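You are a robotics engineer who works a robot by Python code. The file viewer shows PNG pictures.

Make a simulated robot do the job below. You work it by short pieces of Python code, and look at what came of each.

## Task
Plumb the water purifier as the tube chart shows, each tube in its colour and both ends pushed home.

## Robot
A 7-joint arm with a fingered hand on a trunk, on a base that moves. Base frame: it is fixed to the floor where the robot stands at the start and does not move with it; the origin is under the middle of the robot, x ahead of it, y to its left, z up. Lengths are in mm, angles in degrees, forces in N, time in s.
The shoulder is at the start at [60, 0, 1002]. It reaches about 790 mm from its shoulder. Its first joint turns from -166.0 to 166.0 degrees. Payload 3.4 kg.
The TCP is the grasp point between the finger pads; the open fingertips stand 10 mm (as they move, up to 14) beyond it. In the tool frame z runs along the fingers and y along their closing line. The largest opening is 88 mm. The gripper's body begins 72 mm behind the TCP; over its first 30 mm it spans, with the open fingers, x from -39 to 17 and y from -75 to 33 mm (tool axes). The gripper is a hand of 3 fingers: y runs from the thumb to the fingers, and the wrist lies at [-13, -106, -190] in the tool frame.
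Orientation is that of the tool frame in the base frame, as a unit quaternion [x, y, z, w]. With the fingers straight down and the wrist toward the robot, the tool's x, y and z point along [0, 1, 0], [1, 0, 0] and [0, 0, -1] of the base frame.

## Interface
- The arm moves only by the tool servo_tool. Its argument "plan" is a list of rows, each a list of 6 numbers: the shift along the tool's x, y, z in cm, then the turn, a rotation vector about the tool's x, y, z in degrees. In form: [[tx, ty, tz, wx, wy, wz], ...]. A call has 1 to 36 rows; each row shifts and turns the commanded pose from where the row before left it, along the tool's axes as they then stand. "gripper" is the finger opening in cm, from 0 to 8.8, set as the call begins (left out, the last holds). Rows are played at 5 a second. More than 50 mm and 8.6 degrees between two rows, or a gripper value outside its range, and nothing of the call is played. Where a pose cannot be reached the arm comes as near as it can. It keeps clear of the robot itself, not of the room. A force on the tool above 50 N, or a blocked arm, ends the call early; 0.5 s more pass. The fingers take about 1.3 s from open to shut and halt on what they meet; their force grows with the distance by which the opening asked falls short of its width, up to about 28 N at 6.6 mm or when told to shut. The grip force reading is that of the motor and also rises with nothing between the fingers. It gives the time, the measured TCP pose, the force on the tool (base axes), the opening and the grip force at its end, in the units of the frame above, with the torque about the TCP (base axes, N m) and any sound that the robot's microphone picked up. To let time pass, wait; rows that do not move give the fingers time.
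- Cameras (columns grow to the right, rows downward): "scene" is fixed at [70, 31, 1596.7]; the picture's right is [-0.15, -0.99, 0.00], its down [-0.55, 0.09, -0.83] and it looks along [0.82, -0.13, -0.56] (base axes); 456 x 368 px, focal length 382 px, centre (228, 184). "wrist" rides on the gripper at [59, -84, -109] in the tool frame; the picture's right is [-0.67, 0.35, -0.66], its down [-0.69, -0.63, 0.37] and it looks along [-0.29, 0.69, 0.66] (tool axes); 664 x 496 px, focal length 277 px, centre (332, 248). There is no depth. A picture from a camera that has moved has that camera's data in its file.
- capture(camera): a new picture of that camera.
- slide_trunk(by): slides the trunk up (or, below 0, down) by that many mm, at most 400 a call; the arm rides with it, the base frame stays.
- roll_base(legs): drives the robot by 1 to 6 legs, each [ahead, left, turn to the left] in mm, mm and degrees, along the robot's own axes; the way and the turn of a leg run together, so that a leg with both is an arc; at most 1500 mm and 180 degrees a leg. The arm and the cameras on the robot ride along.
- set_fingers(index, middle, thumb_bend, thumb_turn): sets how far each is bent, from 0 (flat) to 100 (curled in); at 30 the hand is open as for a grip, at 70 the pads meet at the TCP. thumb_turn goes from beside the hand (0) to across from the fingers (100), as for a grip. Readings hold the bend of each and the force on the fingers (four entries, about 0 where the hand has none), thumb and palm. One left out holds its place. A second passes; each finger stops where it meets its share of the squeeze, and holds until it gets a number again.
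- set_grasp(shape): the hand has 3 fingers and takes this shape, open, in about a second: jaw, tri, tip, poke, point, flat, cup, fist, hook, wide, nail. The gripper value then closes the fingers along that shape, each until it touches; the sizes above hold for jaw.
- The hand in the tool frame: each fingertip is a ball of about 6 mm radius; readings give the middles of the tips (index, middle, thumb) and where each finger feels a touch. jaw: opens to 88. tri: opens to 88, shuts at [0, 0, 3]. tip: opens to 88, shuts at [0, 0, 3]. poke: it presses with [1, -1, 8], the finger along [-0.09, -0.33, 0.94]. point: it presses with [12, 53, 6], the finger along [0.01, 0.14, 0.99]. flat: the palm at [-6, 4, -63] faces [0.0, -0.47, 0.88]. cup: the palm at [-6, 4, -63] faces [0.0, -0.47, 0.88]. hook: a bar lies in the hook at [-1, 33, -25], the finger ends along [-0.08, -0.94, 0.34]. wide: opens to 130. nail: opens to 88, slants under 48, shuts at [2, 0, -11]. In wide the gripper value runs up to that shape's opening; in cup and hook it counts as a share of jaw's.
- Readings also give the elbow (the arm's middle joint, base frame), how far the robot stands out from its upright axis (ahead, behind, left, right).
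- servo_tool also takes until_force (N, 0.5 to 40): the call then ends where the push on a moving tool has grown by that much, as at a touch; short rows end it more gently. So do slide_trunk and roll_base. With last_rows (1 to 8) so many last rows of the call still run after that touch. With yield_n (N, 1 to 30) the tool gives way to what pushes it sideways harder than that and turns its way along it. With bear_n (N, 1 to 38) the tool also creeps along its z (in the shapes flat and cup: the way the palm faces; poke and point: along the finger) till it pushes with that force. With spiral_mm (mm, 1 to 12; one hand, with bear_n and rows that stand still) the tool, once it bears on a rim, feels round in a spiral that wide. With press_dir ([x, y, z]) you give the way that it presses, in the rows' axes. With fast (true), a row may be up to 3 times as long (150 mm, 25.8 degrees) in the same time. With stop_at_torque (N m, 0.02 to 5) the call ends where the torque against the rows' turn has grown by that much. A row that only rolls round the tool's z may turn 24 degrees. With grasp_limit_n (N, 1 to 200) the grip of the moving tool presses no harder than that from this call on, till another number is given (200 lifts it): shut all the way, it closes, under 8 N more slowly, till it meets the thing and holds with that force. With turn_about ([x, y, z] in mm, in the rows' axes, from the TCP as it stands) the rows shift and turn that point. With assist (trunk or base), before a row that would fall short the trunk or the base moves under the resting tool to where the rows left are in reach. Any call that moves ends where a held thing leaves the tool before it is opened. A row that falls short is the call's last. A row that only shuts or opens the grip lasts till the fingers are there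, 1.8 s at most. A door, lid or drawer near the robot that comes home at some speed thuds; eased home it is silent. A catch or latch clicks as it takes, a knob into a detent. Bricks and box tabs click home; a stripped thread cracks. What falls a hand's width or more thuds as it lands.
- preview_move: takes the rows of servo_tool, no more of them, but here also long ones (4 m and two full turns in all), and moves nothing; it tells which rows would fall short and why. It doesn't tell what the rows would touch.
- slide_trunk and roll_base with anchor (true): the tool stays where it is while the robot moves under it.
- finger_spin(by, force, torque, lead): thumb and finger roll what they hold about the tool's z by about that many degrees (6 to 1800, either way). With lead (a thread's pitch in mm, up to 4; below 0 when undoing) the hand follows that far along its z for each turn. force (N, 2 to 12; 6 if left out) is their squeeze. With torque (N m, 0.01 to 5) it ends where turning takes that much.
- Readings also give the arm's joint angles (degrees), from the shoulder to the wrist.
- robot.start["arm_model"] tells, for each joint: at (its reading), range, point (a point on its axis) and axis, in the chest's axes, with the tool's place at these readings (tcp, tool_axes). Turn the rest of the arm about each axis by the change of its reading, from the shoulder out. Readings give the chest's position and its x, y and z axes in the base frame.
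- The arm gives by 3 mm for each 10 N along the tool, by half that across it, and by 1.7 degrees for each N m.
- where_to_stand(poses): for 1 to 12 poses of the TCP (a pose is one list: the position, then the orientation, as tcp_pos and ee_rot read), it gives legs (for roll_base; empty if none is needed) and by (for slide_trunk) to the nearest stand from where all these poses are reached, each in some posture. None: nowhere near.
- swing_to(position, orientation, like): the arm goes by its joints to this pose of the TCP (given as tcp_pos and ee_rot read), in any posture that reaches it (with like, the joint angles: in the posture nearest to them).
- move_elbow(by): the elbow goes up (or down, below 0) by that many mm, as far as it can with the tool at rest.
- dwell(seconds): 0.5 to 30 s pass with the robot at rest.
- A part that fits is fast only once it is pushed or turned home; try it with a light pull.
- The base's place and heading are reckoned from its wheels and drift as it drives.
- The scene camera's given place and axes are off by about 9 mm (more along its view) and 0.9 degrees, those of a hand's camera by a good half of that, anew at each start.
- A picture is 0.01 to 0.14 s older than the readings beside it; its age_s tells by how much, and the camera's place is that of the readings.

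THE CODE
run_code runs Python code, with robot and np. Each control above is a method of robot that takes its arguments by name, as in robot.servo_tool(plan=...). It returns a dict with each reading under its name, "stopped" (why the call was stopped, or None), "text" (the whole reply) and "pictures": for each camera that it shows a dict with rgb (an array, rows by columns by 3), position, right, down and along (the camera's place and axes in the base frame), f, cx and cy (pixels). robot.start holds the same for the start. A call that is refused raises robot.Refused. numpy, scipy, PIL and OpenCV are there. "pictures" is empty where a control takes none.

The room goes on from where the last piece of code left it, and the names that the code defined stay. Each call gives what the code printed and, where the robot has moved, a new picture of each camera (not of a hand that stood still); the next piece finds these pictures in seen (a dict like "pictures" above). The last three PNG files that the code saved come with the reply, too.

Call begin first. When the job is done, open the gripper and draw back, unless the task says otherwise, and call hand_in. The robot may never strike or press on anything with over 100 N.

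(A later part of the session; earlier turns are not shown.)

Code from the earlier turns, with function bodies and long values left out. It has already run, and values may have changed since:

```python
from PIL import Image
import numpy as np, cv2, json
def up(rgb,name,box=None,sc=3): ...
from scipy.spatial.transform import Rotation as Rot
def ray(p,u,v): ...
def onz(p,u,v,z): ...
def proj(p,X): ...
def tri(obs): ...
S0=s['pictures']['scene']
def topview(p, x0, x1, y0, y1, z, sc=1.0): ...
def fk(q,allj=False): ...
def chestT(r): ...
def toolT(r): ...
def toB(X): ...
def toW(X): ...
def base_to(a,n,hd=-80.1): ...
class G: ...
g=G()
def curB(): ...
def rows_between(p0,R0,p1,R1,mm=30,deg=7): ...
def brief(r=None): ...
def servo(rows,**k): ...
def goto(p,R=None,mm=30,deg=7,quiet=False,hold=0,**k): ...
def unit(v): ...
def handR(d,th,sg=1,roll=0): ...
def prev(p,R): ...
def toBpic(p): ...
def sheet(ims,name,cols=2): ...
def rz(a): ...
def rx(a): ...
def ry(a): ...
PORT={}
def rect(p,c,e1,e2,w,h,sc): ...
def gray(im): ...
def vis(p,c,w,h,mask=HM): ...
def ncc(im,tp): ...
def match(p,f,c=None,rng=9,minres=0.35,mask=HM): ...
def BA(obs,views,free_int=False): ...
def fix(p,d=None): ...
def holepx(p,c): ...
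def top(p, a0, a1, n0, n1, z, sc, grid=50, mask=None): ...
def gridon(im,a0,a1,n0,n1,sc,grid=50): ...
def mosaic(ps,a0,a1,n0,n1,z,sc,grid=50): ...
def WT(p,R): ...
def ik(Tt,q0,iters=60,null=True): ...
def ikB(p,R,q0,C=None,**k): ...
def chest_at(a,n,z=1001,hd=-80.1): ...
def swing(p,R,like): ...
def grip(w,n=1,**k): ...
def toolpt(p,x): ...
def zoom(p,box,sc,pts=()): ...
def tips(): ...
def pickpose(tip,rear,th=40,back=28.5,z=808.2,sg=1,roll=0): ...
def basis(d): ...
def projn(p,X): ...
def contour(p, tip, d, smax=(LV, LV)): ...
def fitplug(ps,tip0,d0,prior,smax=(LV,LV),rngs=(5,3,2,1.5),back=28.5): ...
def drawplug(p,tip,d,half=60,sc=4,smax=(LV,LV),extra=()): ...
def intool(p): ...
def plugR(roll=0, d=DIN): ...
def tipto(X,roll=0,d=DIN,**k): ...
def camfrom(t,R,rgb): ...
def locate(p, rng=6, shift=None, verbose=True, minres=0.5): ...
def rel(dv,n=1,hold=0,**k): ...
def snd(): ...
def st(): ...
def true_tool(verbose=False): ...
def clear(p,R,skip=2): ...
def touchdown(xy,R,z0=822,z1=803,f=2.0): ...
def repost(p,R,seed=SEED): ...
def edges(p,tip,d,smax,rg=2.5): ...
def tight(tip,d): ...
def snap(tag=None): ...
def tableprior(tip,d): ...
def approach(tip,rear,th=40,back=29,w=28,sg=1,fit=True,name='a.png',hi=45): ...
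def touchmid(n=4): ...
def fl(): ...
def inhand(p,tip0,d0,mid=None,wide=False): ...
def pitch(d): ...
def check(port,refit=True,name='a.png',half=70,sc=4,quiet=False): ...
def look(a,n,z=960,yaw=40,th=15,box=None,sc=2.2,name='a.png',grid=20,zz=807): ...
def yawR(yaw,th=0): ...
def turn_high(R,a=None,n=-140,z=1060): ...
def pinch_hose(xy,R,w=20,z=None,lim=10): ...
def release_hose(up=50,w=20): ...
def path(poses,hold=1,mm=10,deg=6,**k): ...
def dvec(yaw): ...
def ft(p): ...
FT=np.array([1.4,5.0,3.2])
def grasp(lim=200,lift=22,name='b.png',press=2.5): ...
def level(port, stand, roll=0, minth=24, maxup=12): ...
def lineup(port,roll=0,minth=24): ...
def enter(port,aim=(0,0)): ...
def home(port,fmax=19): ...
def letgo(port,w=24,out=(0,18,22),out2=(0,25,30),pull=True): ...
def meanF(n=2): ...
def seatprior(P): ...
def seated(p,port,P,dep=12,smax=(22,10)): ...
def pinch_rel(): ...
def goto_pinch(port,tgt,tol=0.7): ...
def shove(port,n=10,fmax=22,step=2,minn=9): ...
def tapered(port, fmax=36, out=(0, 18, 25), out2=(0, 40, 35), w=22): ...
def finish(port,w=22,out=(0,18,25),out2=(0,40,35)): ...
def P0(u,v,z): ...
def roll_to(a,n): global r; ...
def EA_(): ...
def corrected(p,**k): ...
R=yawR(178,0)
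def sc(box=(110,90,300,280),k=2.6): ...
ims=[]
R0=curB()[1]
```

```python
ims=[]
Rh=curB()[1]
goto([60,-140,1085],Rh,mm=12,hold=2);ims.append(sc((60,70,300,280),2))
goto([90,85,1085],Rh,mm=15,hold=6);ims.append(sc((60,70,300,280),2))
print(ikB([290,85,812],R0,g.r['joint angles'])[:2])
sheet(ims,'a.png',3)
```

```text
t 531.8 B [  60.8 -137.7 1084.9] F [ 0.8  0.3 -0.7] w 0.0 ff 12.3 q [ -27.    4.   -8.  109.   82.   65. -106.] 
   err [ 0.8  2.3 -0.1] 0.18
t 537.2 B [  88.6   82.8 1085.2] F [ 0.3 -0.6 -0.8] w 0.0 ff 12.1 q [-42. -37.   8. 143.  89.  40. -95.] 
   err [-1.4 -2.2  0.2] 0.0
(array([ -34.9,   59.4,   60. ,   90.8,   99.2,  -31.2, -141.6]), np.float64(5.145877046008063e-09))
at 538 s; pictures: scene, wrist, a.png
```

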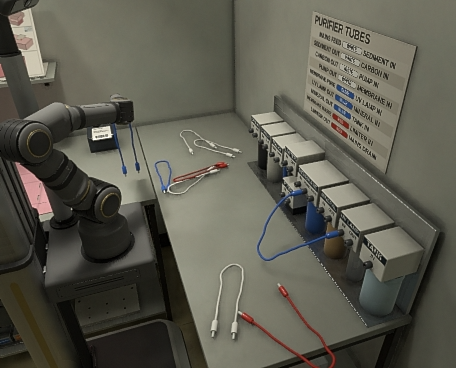

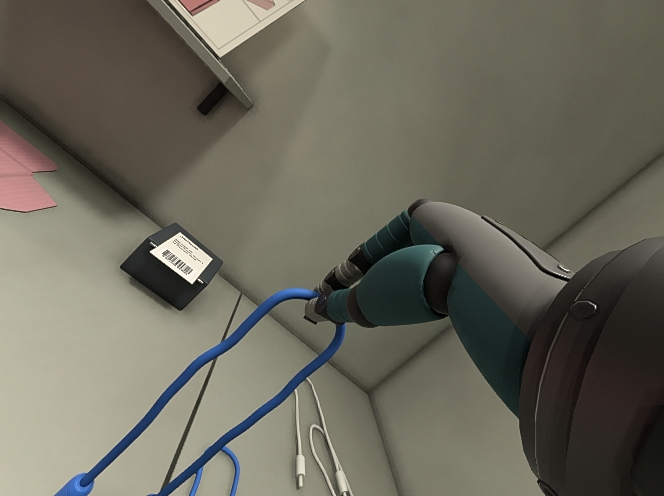

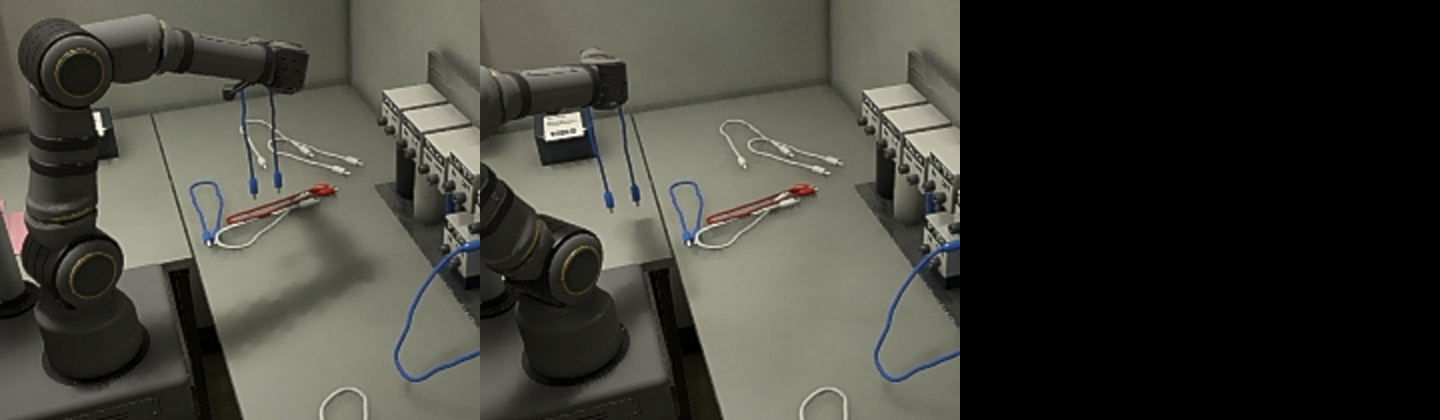

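```python
ps=[([100,85,1040],ry(-36)@R0),([175,85,1000],ry(-26)@R0),([240,85,925],ry(-14)@R0),([272,85,850],ry(-4)@R0),([280,85,820],R0)]
path(ps,mm=10,deg=3,hold=1)
rel([0,0,-8],5,0,until_force=2);brief()
release_hose(60)
goto([120,-120,1000],yawR(130,0),quiet=True)
FV=[]
for p_,R_ in (([-20,-130,930],yawR(100,0)),([-40,-170,900],yawR(60,0))):
    goto(p_,R_,hold=2,quiet=True);brief();FV.append(snap())
sheet([top(p,-120,200,-330,10,805,2.4,20) for p in FV],'a.png')
```

```text
err [-174.4    1.2  220.6] 34.7 t 540.5 B [ 105.6   86.2 1040.6] F [ 0.5  0.7 -0.3] w 0.0 ff 11.5 q [ -43.  -29.   11.  146.  101.   37. -110.] 
t 542.5 B [ 105.7   87.3 1032.5] F [-0.4  1.1  0. ] w 0.0 ff 11.9 q [ -43.  -28.   11.  147.  104.   37. -113.] 
t 551.6 B [ -21.5 -126.7  930.8] F [-0.8 -1.   0.5] w 20.1 ff 0.1 q [  5.  -7.  47. 128. -31.  28.  57.] 
t 553.3 B [ -42.2 -171.2  898.5] F [ 0.2 -0.8  0.1] w 20.1 ff 0.0 q [ -0.  20.  50. 113. -61.  63. 112.]
at 553 s; pictures: scene, wrist, a.png
```

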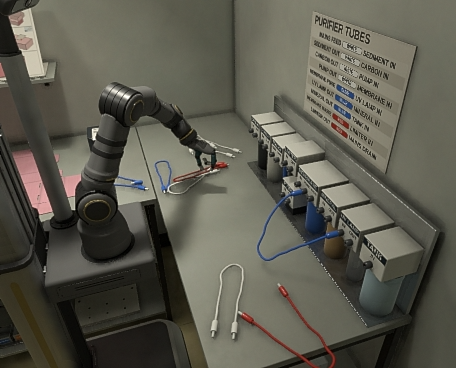

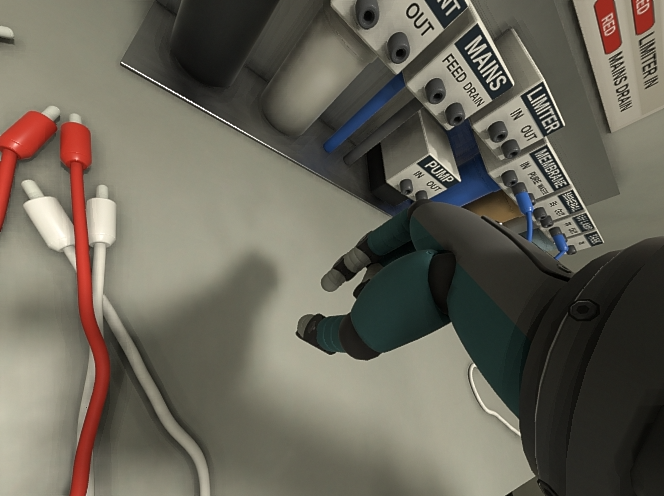

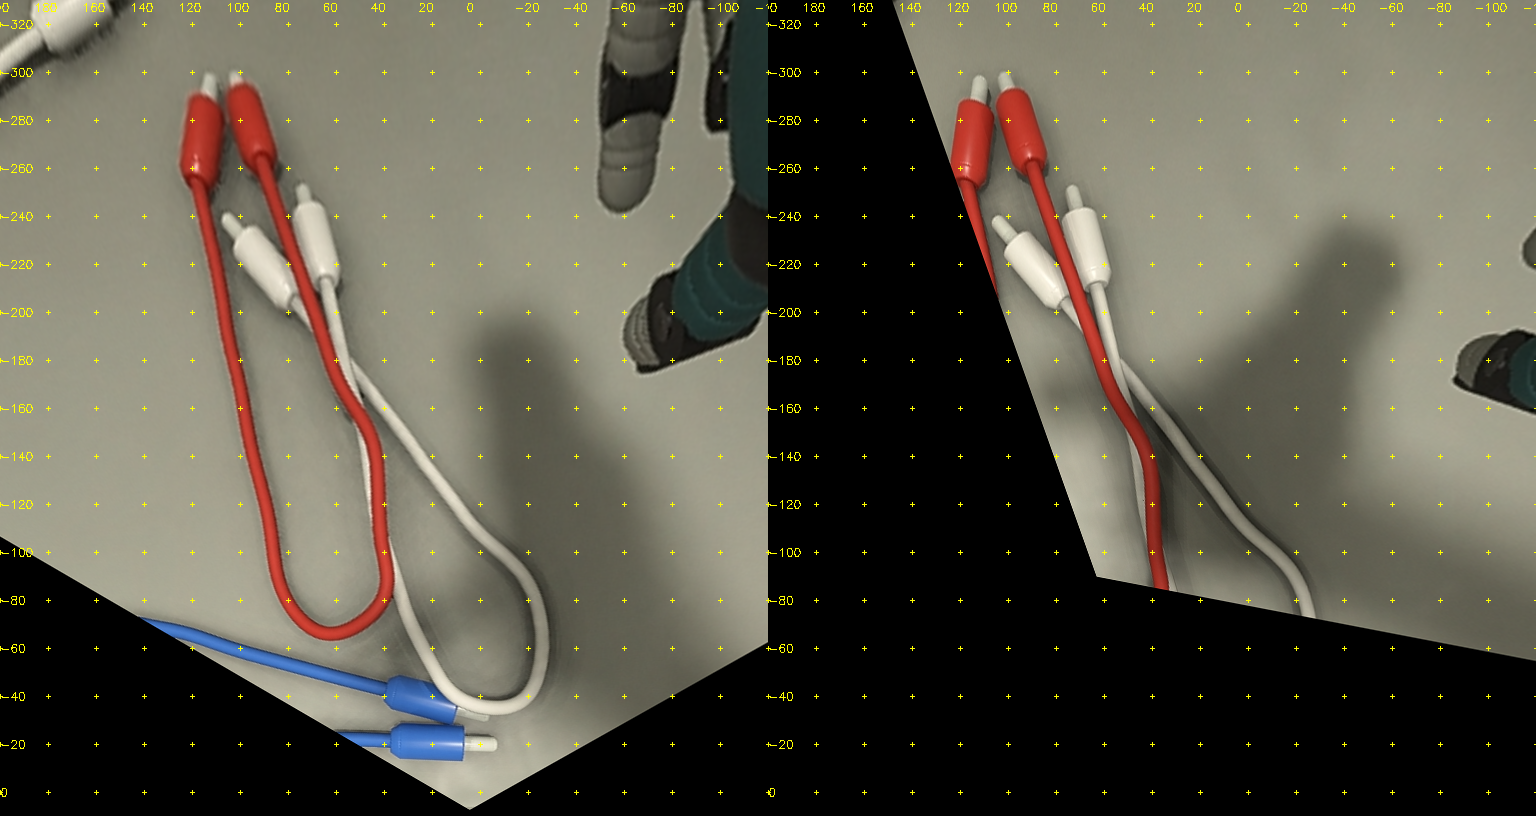

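```python
class Short(Exception): pass
def _verify(p,R,k,quiet,loose):
    p1,R1=curB();e=np.linalg.norm(p1-p);er=np.degrees(Rot.from_matrix(R1.T@R).magnitude())
    if not quiet or e>6 or er>2 or g.r['stopped']: brief()
    if (e>8 or er>3) and not loose and not (g.r['stopped'] and 'until_force' in k):
        raise Short('fell short by %s, %.1f deg: %s'%(p1-p,er,g.r['text'][-250:]))
def _play(rows,k):
    for i in range(0,len(rows),36):
        servo(rows[i:i+36],**k)
        if g.r['stopped']: break
def goto(p,R=None,mm=30,deg=7,quiet=False,hold=0,loose=False,**k):
    p0,R0=curB();R=R0 if R is None else R;p=np.array(p,float)
    _play(rows_between(p0,R0,p,R,mm,deg)+[[0]*6]*hold,k);_verify(p,R,k,quiet,loose);return g.r
def path(poses,hold=1,mm=10,deg=6,quiet=False,loose=False,**k):
    p0,R0=curB();rows=[]
    for p1,R1 in poses:
        rows+=rows_between(p0,R0,np.array(p1,float),R1,mm,deg);p0,R0=np.array(p1,float),R1
    _play(rows+[[0]*6]*hold,k);_verify(p0,R0,k,quiet,loose)
def rel(dv,n=1,hold=0,**k):
    p0,R=curB();st=R.T@np.array(dv,float)/n/10
    servo([[float(x) for x in st]+[0,0,0]]*n+[[0]*6]*hold,**k)
    if np.linalg.norm(dv)>15: _verify(p0+dv,R,k,True,False)
    return g.r
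goto([60,-60,1000],yawR(120,0),quiet=True)
goto([130,40,980],yawR(175,0),hold=2);pa=snap()
Image.fromarray(top(pa,-60,360,-40,380,804,2,50)).save('a.png')
S_=robot.capture(camera='scene')['pictures']['scene']
sheet([cv2.resize(x['rgb'][110:240,0:170],None,fx=4,fy=4,interpolation=cv2.INTER_CUBIC) for x in (S0,S_)],'b.png')
```

```text
t 557.8 B [130.5  40.2 981.4] F [-1.2  0.2 -0.1] w 20.1 ff 0.1 q [-35.  -4.  26. 118.  29.  35. -43.]
at 558 s; pictures: scene, wrist, a.png, b.png
```

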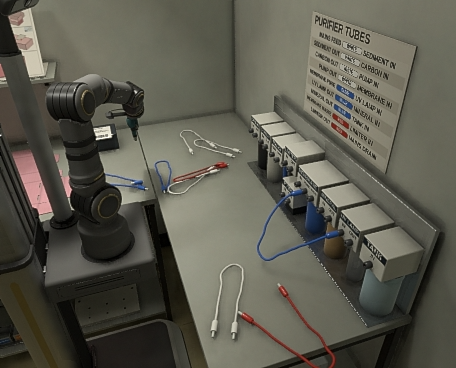

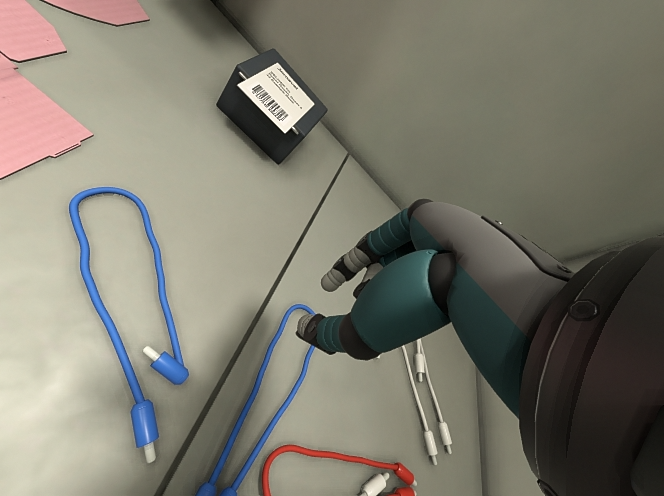

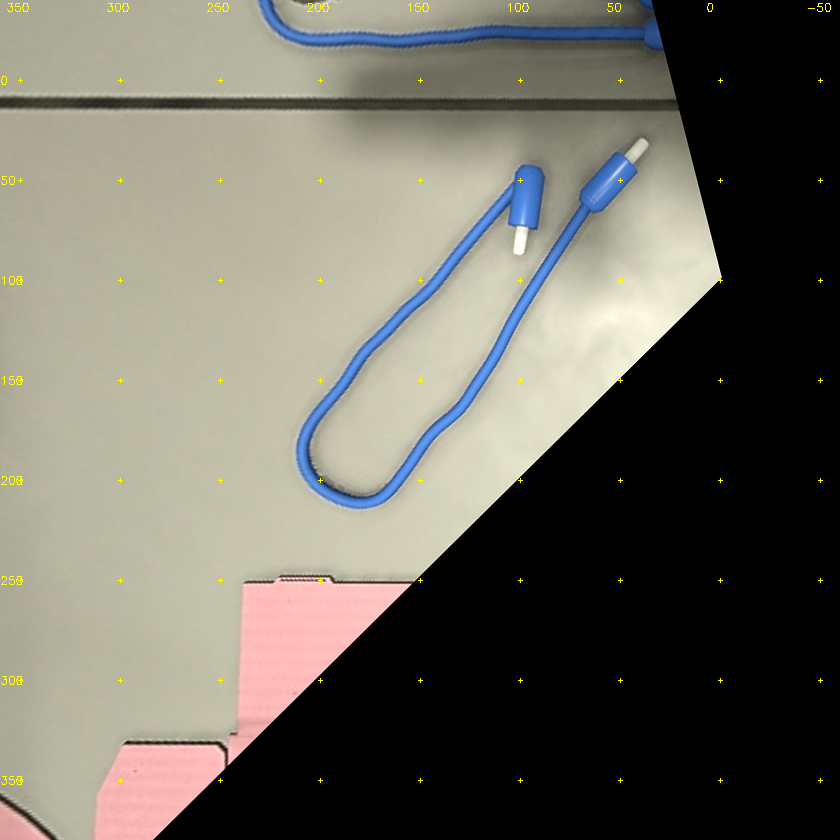

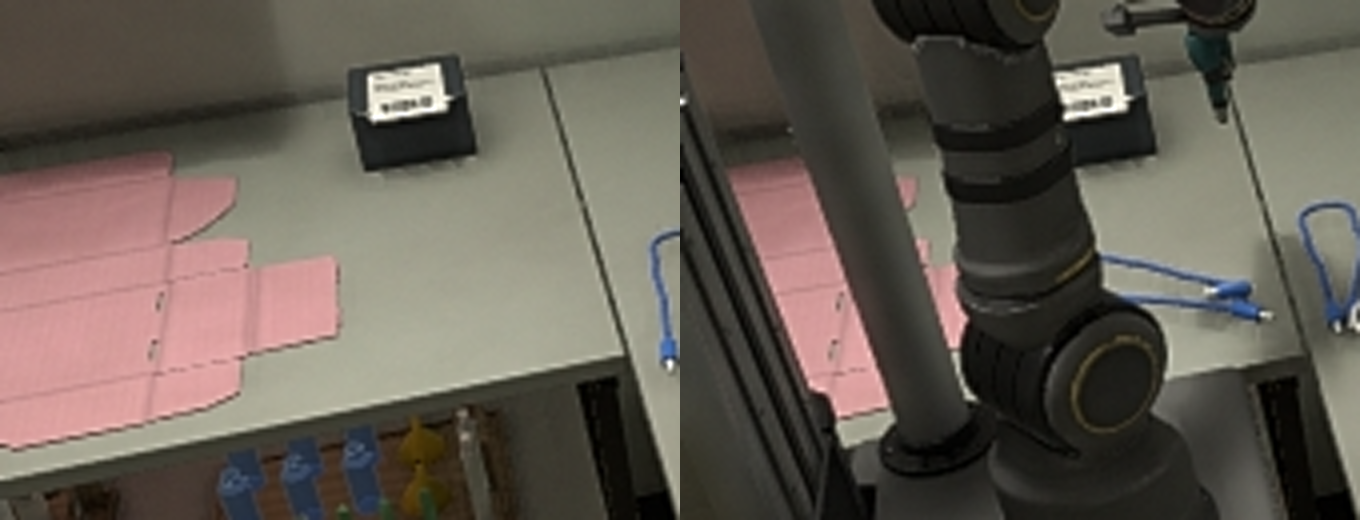

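```python
goto([40,-100,1020],yawR(110,0),quiet=True);goto([0,-100,1000],yawR(20,5),quiet=True)
g.r=robot.set_grasp(shape='poke')
R=yawR(15,5)
def ft(p): return np.array(p,float)-R@FT
goto(ft([0,-68,850]),R,quiet=True);goto(ft([0,-68,820]),R,quiet=True,hold=1)
rel([0,0,-16],10,0,until_force=1.5);print(tips()[0]);rel([0,0,1.5],1,1);z=tips()[0][2];print(z);zt=curB()[0][2]
def ftz(a,n): q=ft([a,n,0]);q[2]=zt;return q
ims=[]
path([(ftz(-60,-85),R),(ftz(-150,-140),R)],mm=8);ims.append(sc())
sheet(ims,'a.png',3)
```

```text
[  5.7 -67.5 807.1]
806.0405483891942
t 575.2 B [-144.3 -134.3  809.6] F [1.5 0.4 2.8] w 0.0 ff 0.1 q [ -0.  28.  41. 123. -60.  67. 156.]
at 575 s; pictures: scene, wrist, a.png
```

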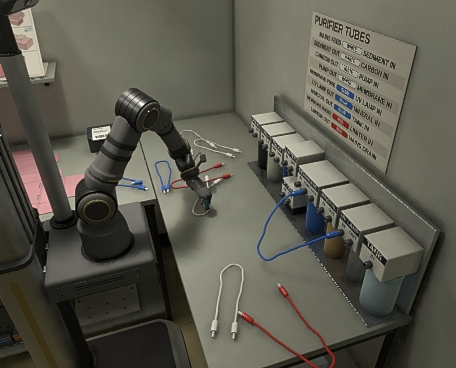

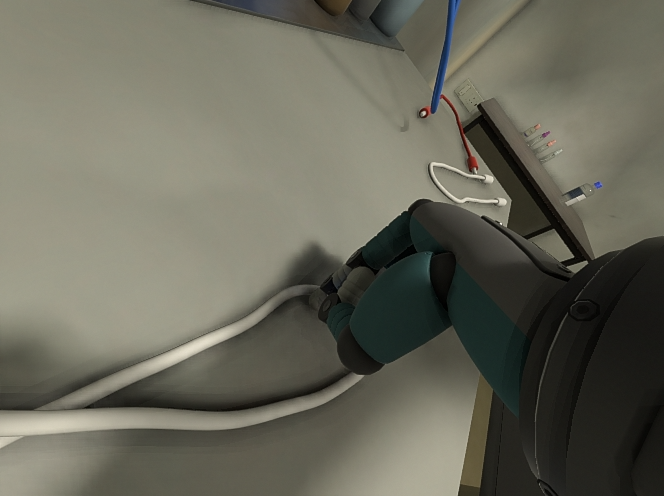

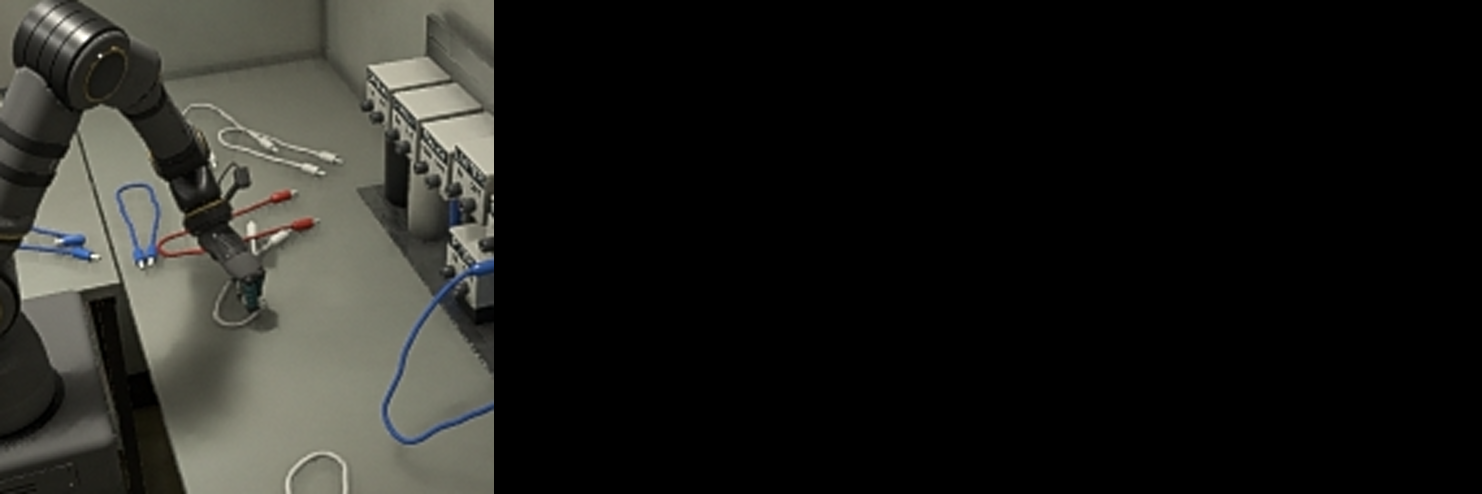

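```python
zt+=1.5
path([(ftz(-260,-205),R),(ftz(-310,-200),R),(ftz(-385,-150),R)],mm=10)
rel([5,0,0],1);rel([0,0,70],3)
g.r=robot.set_grasp(shape='tip');grip(26,1)
goto([-290,-190,920],yawR(60,10),hold=2);pa=snap()
Image.fromarray(top(pa,-420,-80,-380,-80,807,3,20)).save('a.png')
```

```text
t 581.9 B [-381.3 -150.5  811.3] F [ 1.8 -0.6  3.4] w 0.0 ff 0.1 q [ 28.  14.  22. 136. -78.  38. 136.] 
t 590.1 B [-287.7 -191.   918.8] F [-1.1 -0.3 -0.4] w 25.1 ff 0.0 q [ 15.  -9.  11. 136. -24.  16.  49.]
at 590 s; pictures: scene, wrist, a.png
```

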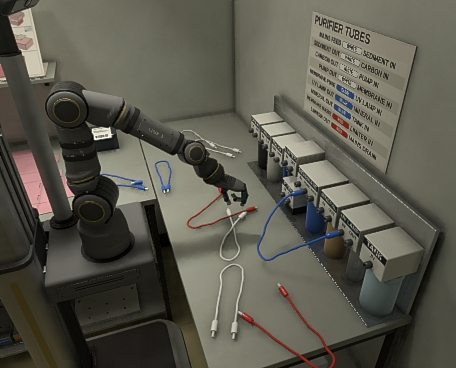

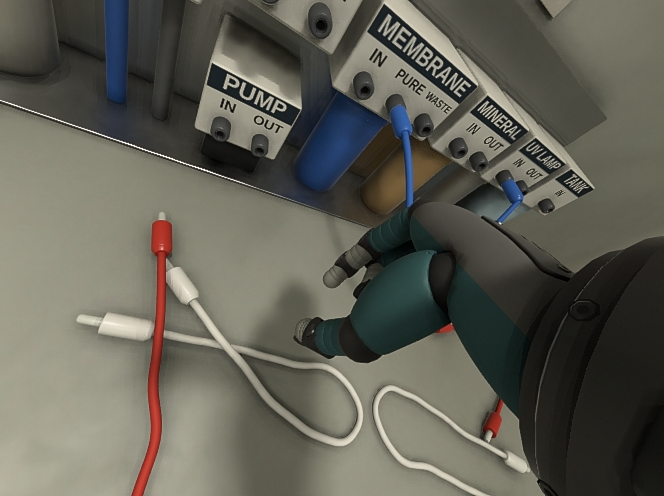

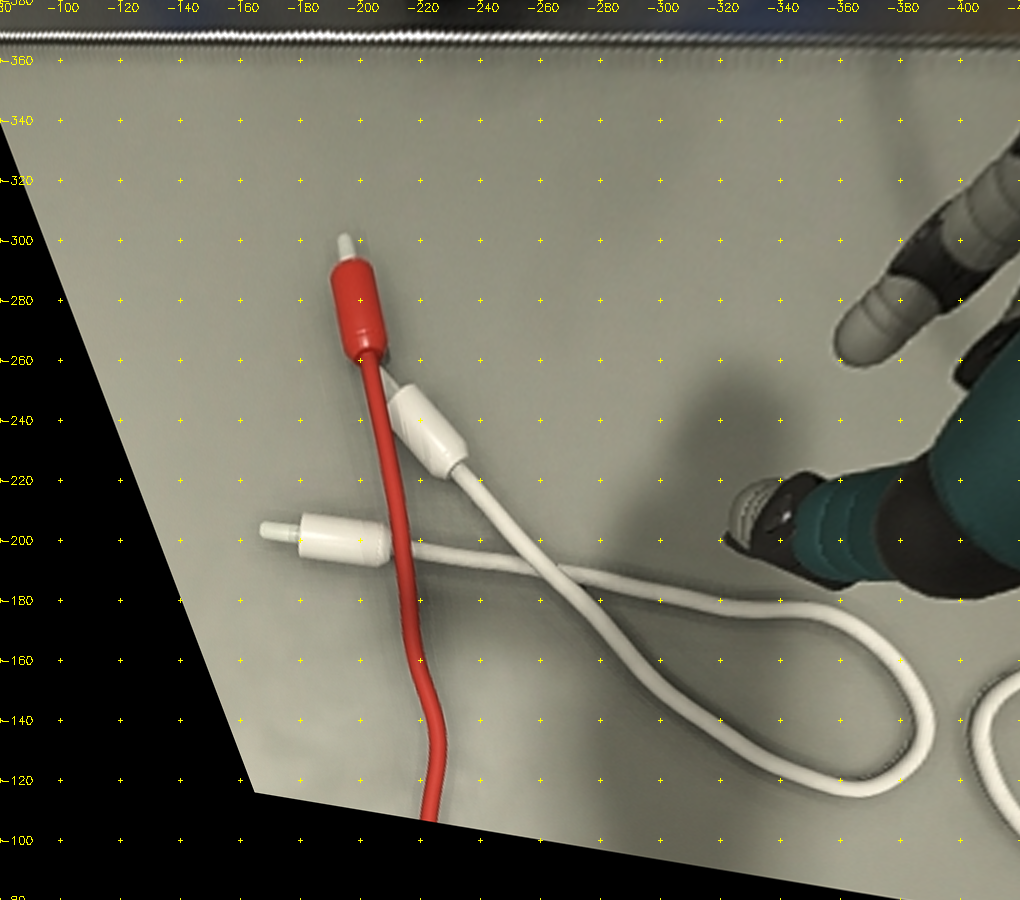

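```python
goto([-200,-180,1010],yawR(95,-5),hold=2);pb=snap()
Image.fromarray(top(pb,-300,100,-340,20,805,2.5,20)).save('a.png')
```

```text
t 591.7 B [-200.6 -176.  1009.5] F [ 0.6 -0.3  0.1] w 25.1 ff 0.1 q [ -5. -17.   5. 125. -10.  36.   9.]
at 592 s; pictures: scene, wrist, a.png
```

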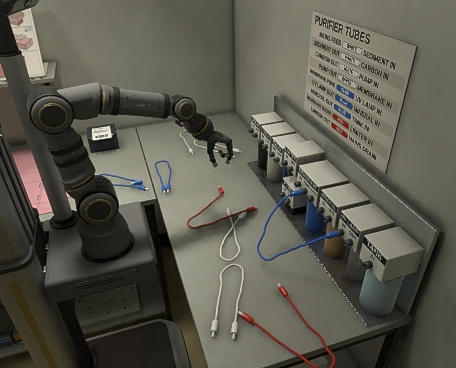

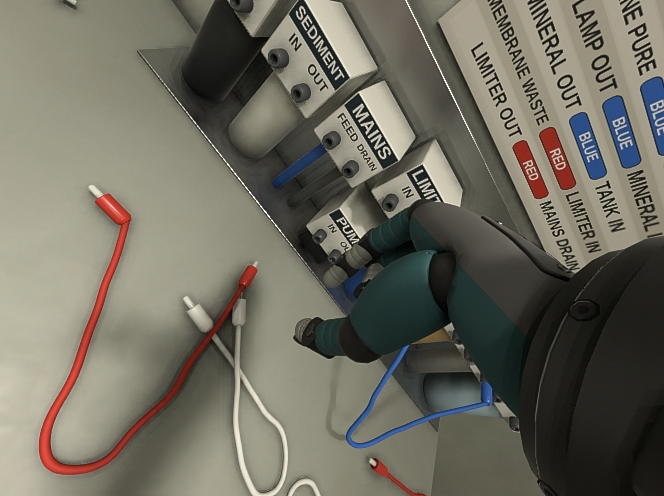

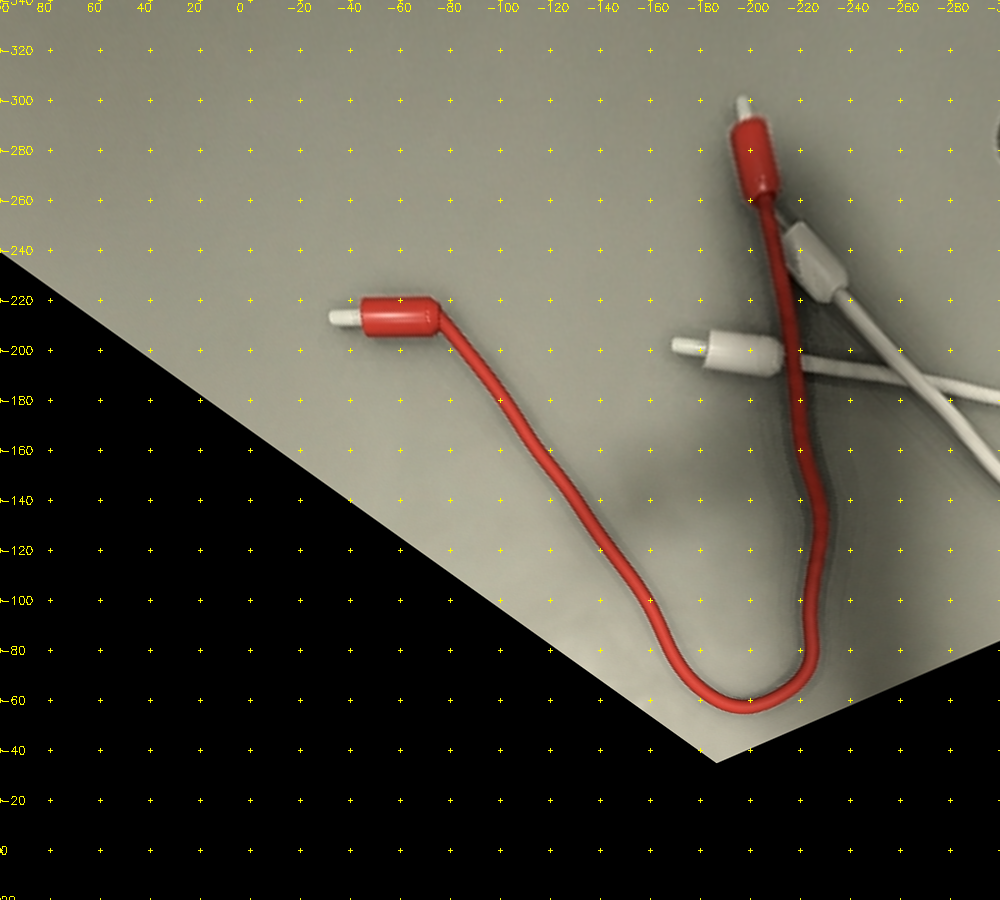

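```python
R=yawR(8,5)
goto([-210,-175,960],yawR(40,5),quiet=True)
pinch_hose((-218.5,-168),R,w=20,z=811.5,lim=12)
ims=[]
rel([0,0,45],5,1);ims.append(sc())
path([([-160,-160,856],yawR(35,5)),([-90,-128,850],yawR(60,5)),([-75,-115,825],yawR(65,5))],mm=10);ims.append(sc())
sheet(ims,'a.png',3)
```

```text
t 597.0 B [-216.9 -166.9  810.7] F [-1.4 -0.2  1.9] w 19.1 ff 0.1 q [  8.  26.  35. 122. -60.  64. 151.] 
0.1 [0.0, 0.1, 0.0, 0.0, 2.6, 0.0]
t 605.9 B [ -75.6 -114.9  826. ] F [-0.7 -0.6  0. ] w 0.1 ff 12.3 q [  2.  13.  50. 138. -77.  44. 135.]
at 606 s; pictures: scene, wrist, a.png
```

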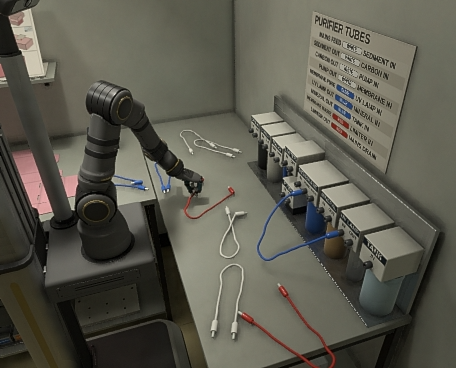

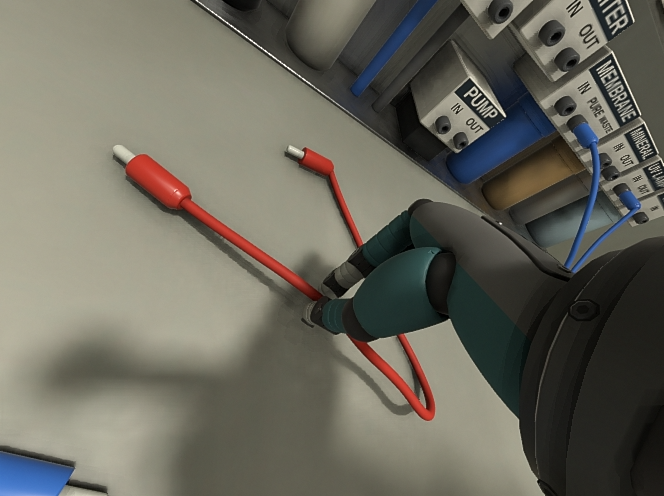

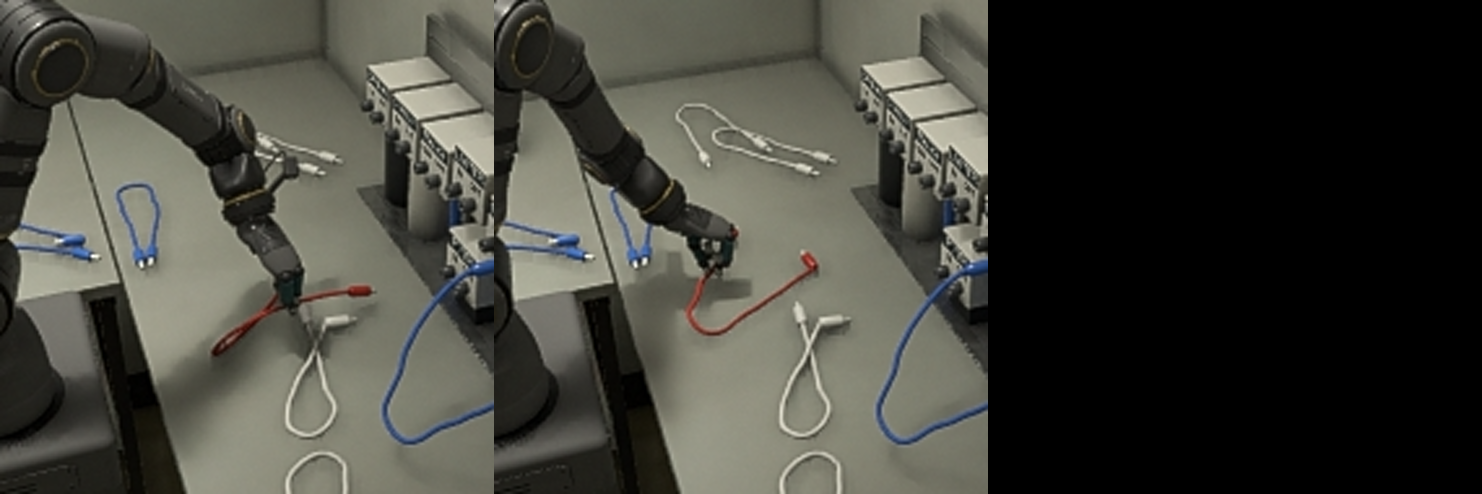

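```python
goto([-70,-100,813],yawR(75,5),mm=6,quiet=True,until_force=2.5)
release_hose(60)
goto([-140,-170,960],yawR(85,0),hold=2);pb=snap()
Image.fromarray(top(pb,-300,100,-340,20,805,2.5,20)).save('a.png')
```

```text
t 611.4 B [-140.2 -171.1  960.6] F [-0.3 -0.4 -0.6] w 21.8 ff 0.1 q [ -0. -12.  22. 129. -23.  31.  45.]
at 611 s; pictures: scene, wrist, a.png
```

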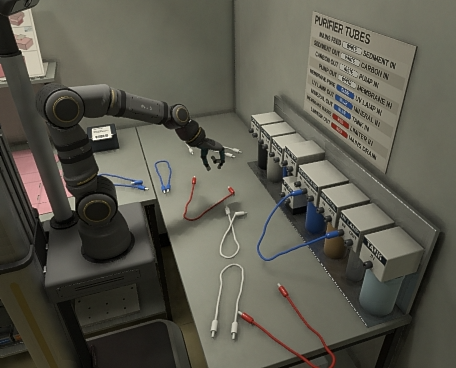

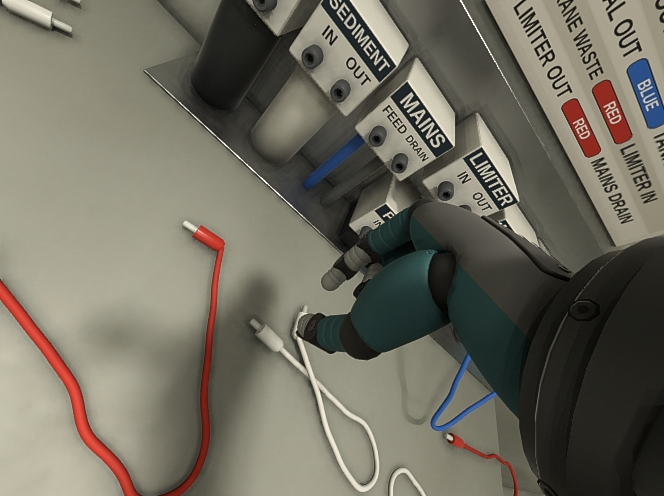

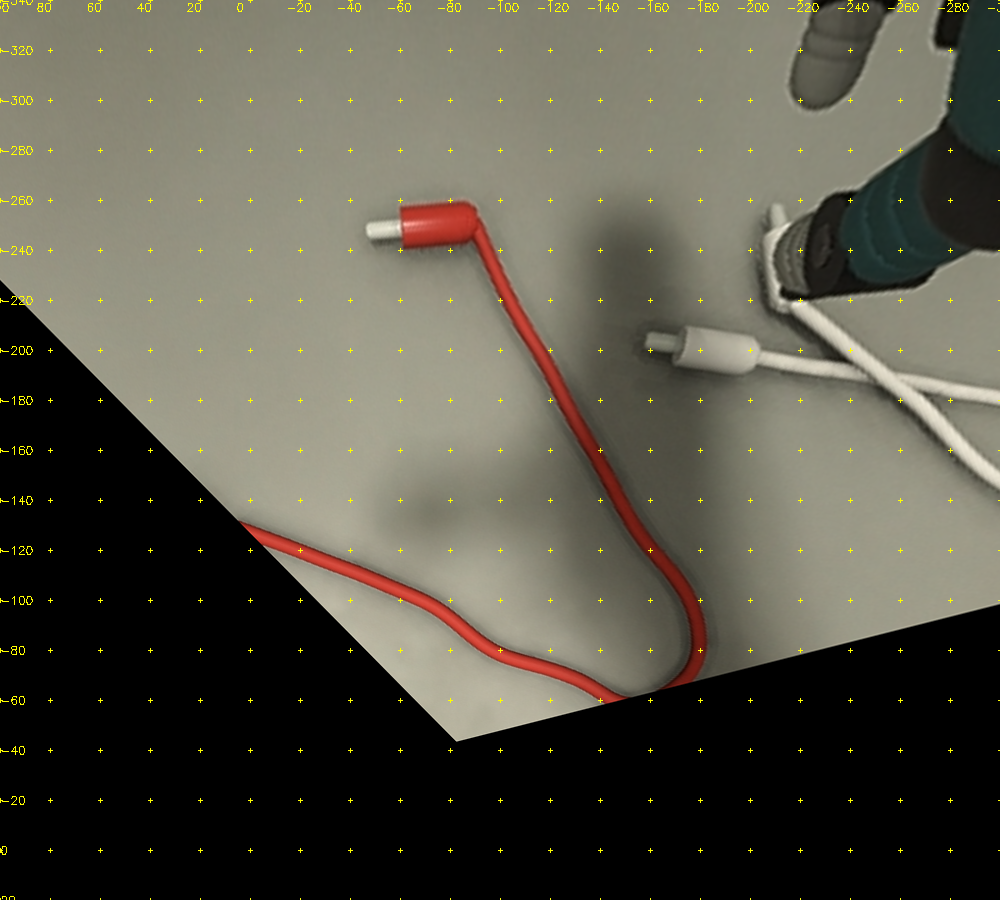

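```python
R=yawR(27,5)
pinch_hose((-104,-219),R,w=20,lim=12)
rel([0,0,3],1)
path([([-60,-190,813],yawR(45,5)),([-22,-150,813],yawR(62,5)),([-10,-128,813],yawR(68,5))],mm=10)
release_hose(60)
goto([-260,-200,900],yawR(15,30),hold=2,gripper=2.6);pb=snap()
Image.fromarray(top(pb,-290,-130,-300,-160,807.7,5,10)).save('a.png')
```

```text
t 616.8 B [-104.6 -219.3  811. ] F [ 0.4 -0.3  2.4] w 21.7 ff 0.2 q [-10.  36.  29. 105. -63.  65. 140.] STOP:stopped in row 7: the force on the tool changed by as much as was asked; the commanded pose now lies on the row's line, as far along as the tool got
0.0 [0.7, 0.1, 0.0, 0.0, 2.5, 0.0]
t 622.5 B [  -9.1 -128.1  813.1] F [0.3 0.1 0.2] w 0.0 ff 12.3 q [-18.  25.  37. 125. -78.  49. 135.] 
t 628.5 B [-260.5 -199.6  899.6] F [ 0.3 -0.1  0. ] w 25.3 ff 0.2 q [  5.  -1.  20. 139. -73.  38. 159.]
at 628 s; pictures: scene, wrist, a.png
```

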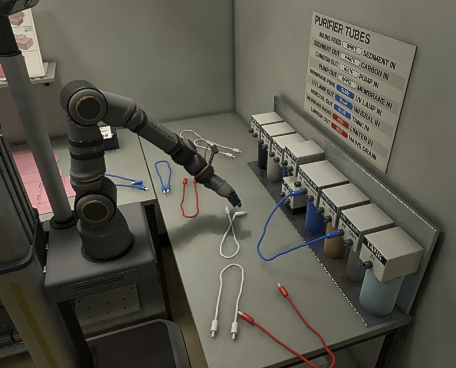

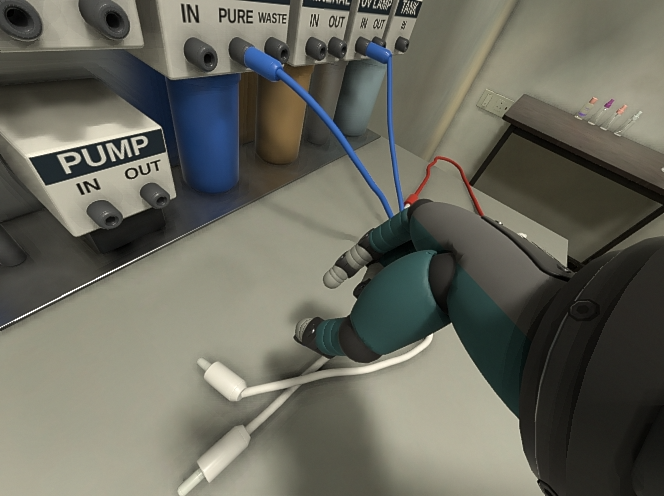

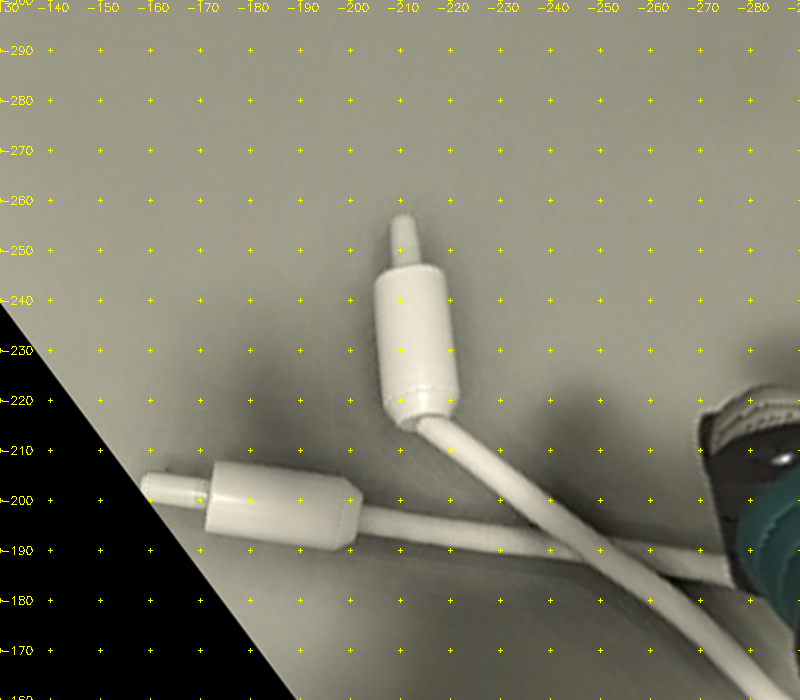

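```python
def enter(port,aim=(0,0)):
    ims=[];A=np.array([aim[0],0,aim[1]])
    rel(A+[0,5,0]-g.off,3,1);ims.append(check(port,name=None))
    for i in range(3):
        e=A+[0,2.5,0]-g.off
        rel(e*[0.8,1,0.8],1,1);ims.append(check(port,name=None))
        if np.linalg.norm((g.off-A)[[0,2]])<1.0: break
    if g.c>14 or np.linalg.norm((g.off-A)[[0,2]])>1.8: print('not aligned');sheet(ims[-6:],'a.png',3);return False
    rel((A+[0,-1.0,0]-g.off)*[0.8,1,0.8],2,1);ims.append(check(port,name=None))
    ok=False
    for i in range(7):
        v=unit(g.P-g.last['position']);v=unit([v[0],0,v[2]]);side=abs(np.cross(v,[0,1,0])@g.off)
        if side>2.3 or np.linalg.norm(g.off[[0,2]])>5 or (g.F[1]>5.5 and g.off[1]>-1.2) or g.r['gripper_width']<4: print('on the rim?');break
        if g.off[1]<-3.2: ok=True;break
        d=curB()[1]@g.dir;L=np.linalg.norm(g.tip-g.mid);corr=np.zeros(3)
        if g.off[1]<-0.7 and d[2]>0.07: corr[2]=min(1.5,d[2]*L*0.6)
        if abs(g.F[0])>2: corr[0]=np.clip(g.F[0]*0.2,-0.6,0.6)
        rel(corr+[0,-1.3,0],1,1);ims.append(check(port,name=None))
    sheet(ims[-6:],'a.png',3);return ok
def home(port,fstop=13.5):
    # push by the sleeve as far as friction safely carries; True if it snapped
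    snapped=False
    for i in range(12):
        corr=np.zeros(3)
        if abs(g.F[0])>2: corr[0]=np.clip(g.F[0]*0.15,-0.5,0.5)
        rel(corr+[0,-1.6,0],1,2);hs=snd();check(port,name=None,quiet=True)
        print('  ',g.off,g.F,g.r['gripper_width'],hs or '')
        if g.r['stopped'] or g.r['gripper_width']<4 or np.linalg.norm(g.F[[0,2]])>5.5: break
        if (snapped and g.F[1]>11) or g.F[1]>fstop: snapped|=any('snap' in x for x in hs);break
        snapped|=any('snap' in x for x in hs)
    return snapped
def plug_in(port,aim=(0,0),**kw):
    if not enter(port,aim): return False
    ok=home(port)
    if not ok:
        if g.off[1]>-4: print('not deep enough to let go');return False
        rel([0,g.F[1]*0.5,0],3,1);grip(22,2)
        ok=tapered(port)
    if ok: finish(port,**kw)
    return ok
i1=approach((-210.5,-258),(-214.5,-215),th=45,back=33,w=26,name=None)
i2=grasp()
if i2 is not None:
    P=PORT['Po']
    tipto([P[0],-300,850],mm=12,quiet=True)
    tipto(P+[0,24,0],mm=10,hold=2)
    ims=lineup('Po',minth=36)
```

```text
clear (21.6, 6, 'table') (66.6, 6, 'table')
t 633.0 B [-211.6 -223.5  819.8] F [ 0.5 -0.9 -0.1] w 25.3 ff 0.0 q [ 85. -63. 111. 133.   8.   8. 138.] 
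fit [-207.6 -259.   807.7] [ 11.1 -56.2  -0.1] 7.9
z -0.5 inhand [26.7 -2.7 -7.1] 20.4 c 23.4 w 0.9 ff 21.6 touch [  3.    3.2 -17.4  -3.5  -8.3 -17.2]
t 644.9 B [-261.9 -320.4  844.2] F [-0.4  0.4  0.1] w 1.7 ff 28.2 q [126. -52. 124.  95.   0.  41. 111.] 
off [ 3.3 25.6 -5. ] dir [  0.6 -16. ] | hand [22.2 -3.3 -2.1] 37.0 c 27.0 | F [-0.4 -0.   0.1] ff 27.5 w 1.7 
level: up 0.0 clear at home (2.1, 13, 12) ik 0.0 [119. -66. 113.  96.  19.  27. 112.]
off [-0.4 13.2 -0.2] dir [-0.9 -0.8] | hand [21.8 -3.3 -1.7] 37.4 c 27.6 | F [ 0.1  0.3 -0.2] ff 28.6 w 2.1
at 648 s; pictures: scene, wrist, b.png, a.png
```

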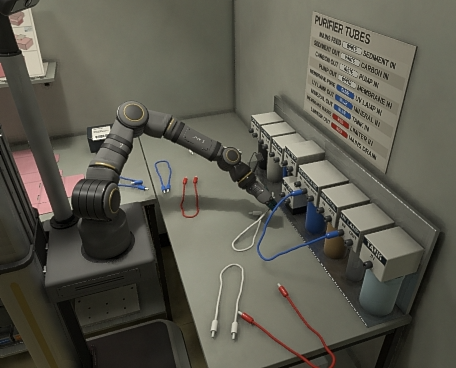

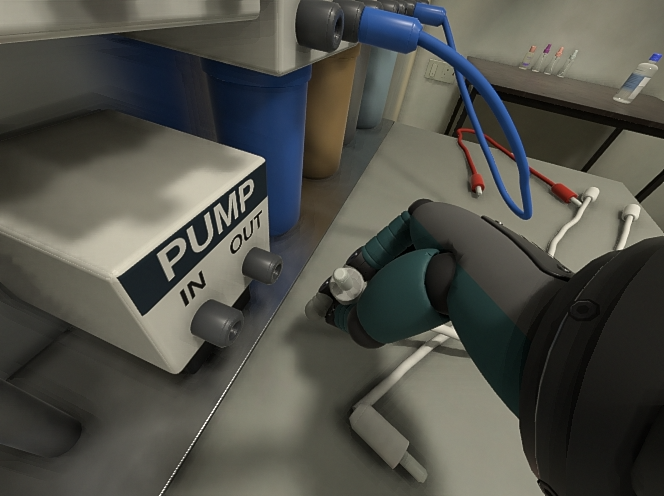

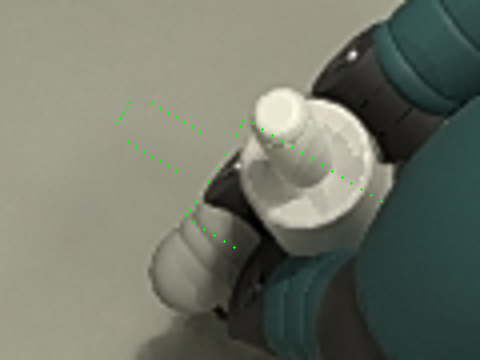

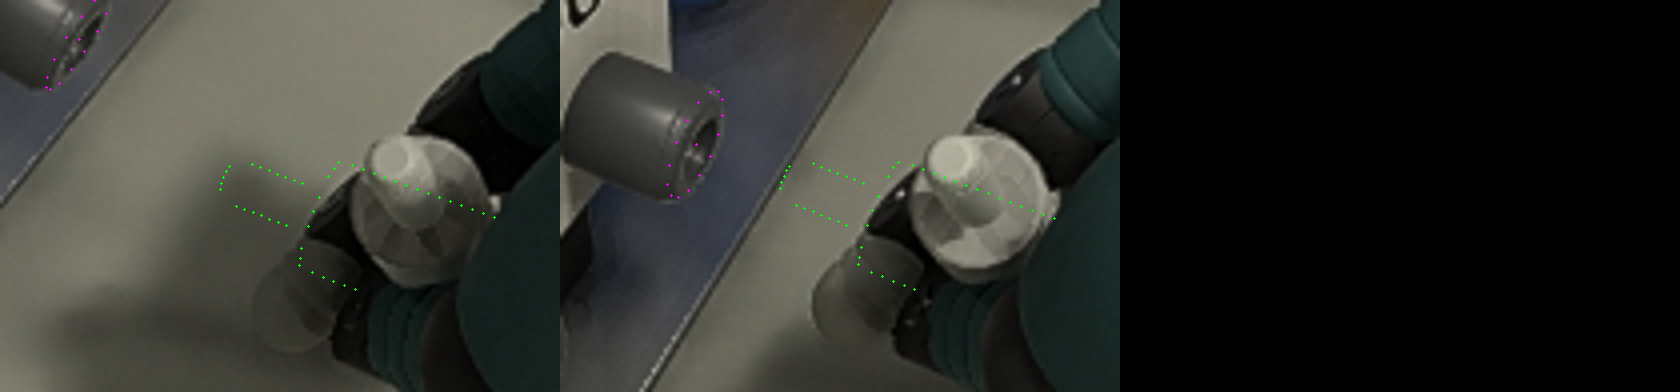

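```python
R=yawR(15,25)
goto([-250,-300,850],quiet=True,mm=12)
goto([-215,-245,840],R,mm=12,quiet=True)
goto([-215,-245,820],R,mm=8,quiet=True)
rel([0,0,-14],10,0,until_force=2);brief()
grip(34,3);i1=snap()['rgb'];rel([0,0,50],4,1)
goto([-270,-210,910],yawR(25,20),hold=2,gripper=2.6);pb=snap()
Image.fromarray(np.hstack([top(pb,-330,-130,-320,-140,807.7,4,10)])).save('a.png')
```

```text
t 655.2 B [-216.7 -244.9  808.6] F [-0.5  0.3  1.5] w 1.8 ff 28.1 q [103. -47. 118. 123.  -2.  17. 115.] STOP:stopped in row 9: the force on the tool changed by as much as was asked; the commanded pose now lies on the row's line, as far along as the tool got
t 660.6 B [-270.8 -210.5  909.4] F [-0.9 -0.7  0.6] w 26.3 ff 0.0 q [ 81. -24.  84. 132. -17.  22.  95.]
at 661 s; pictures: scene, wrist, a.png
```

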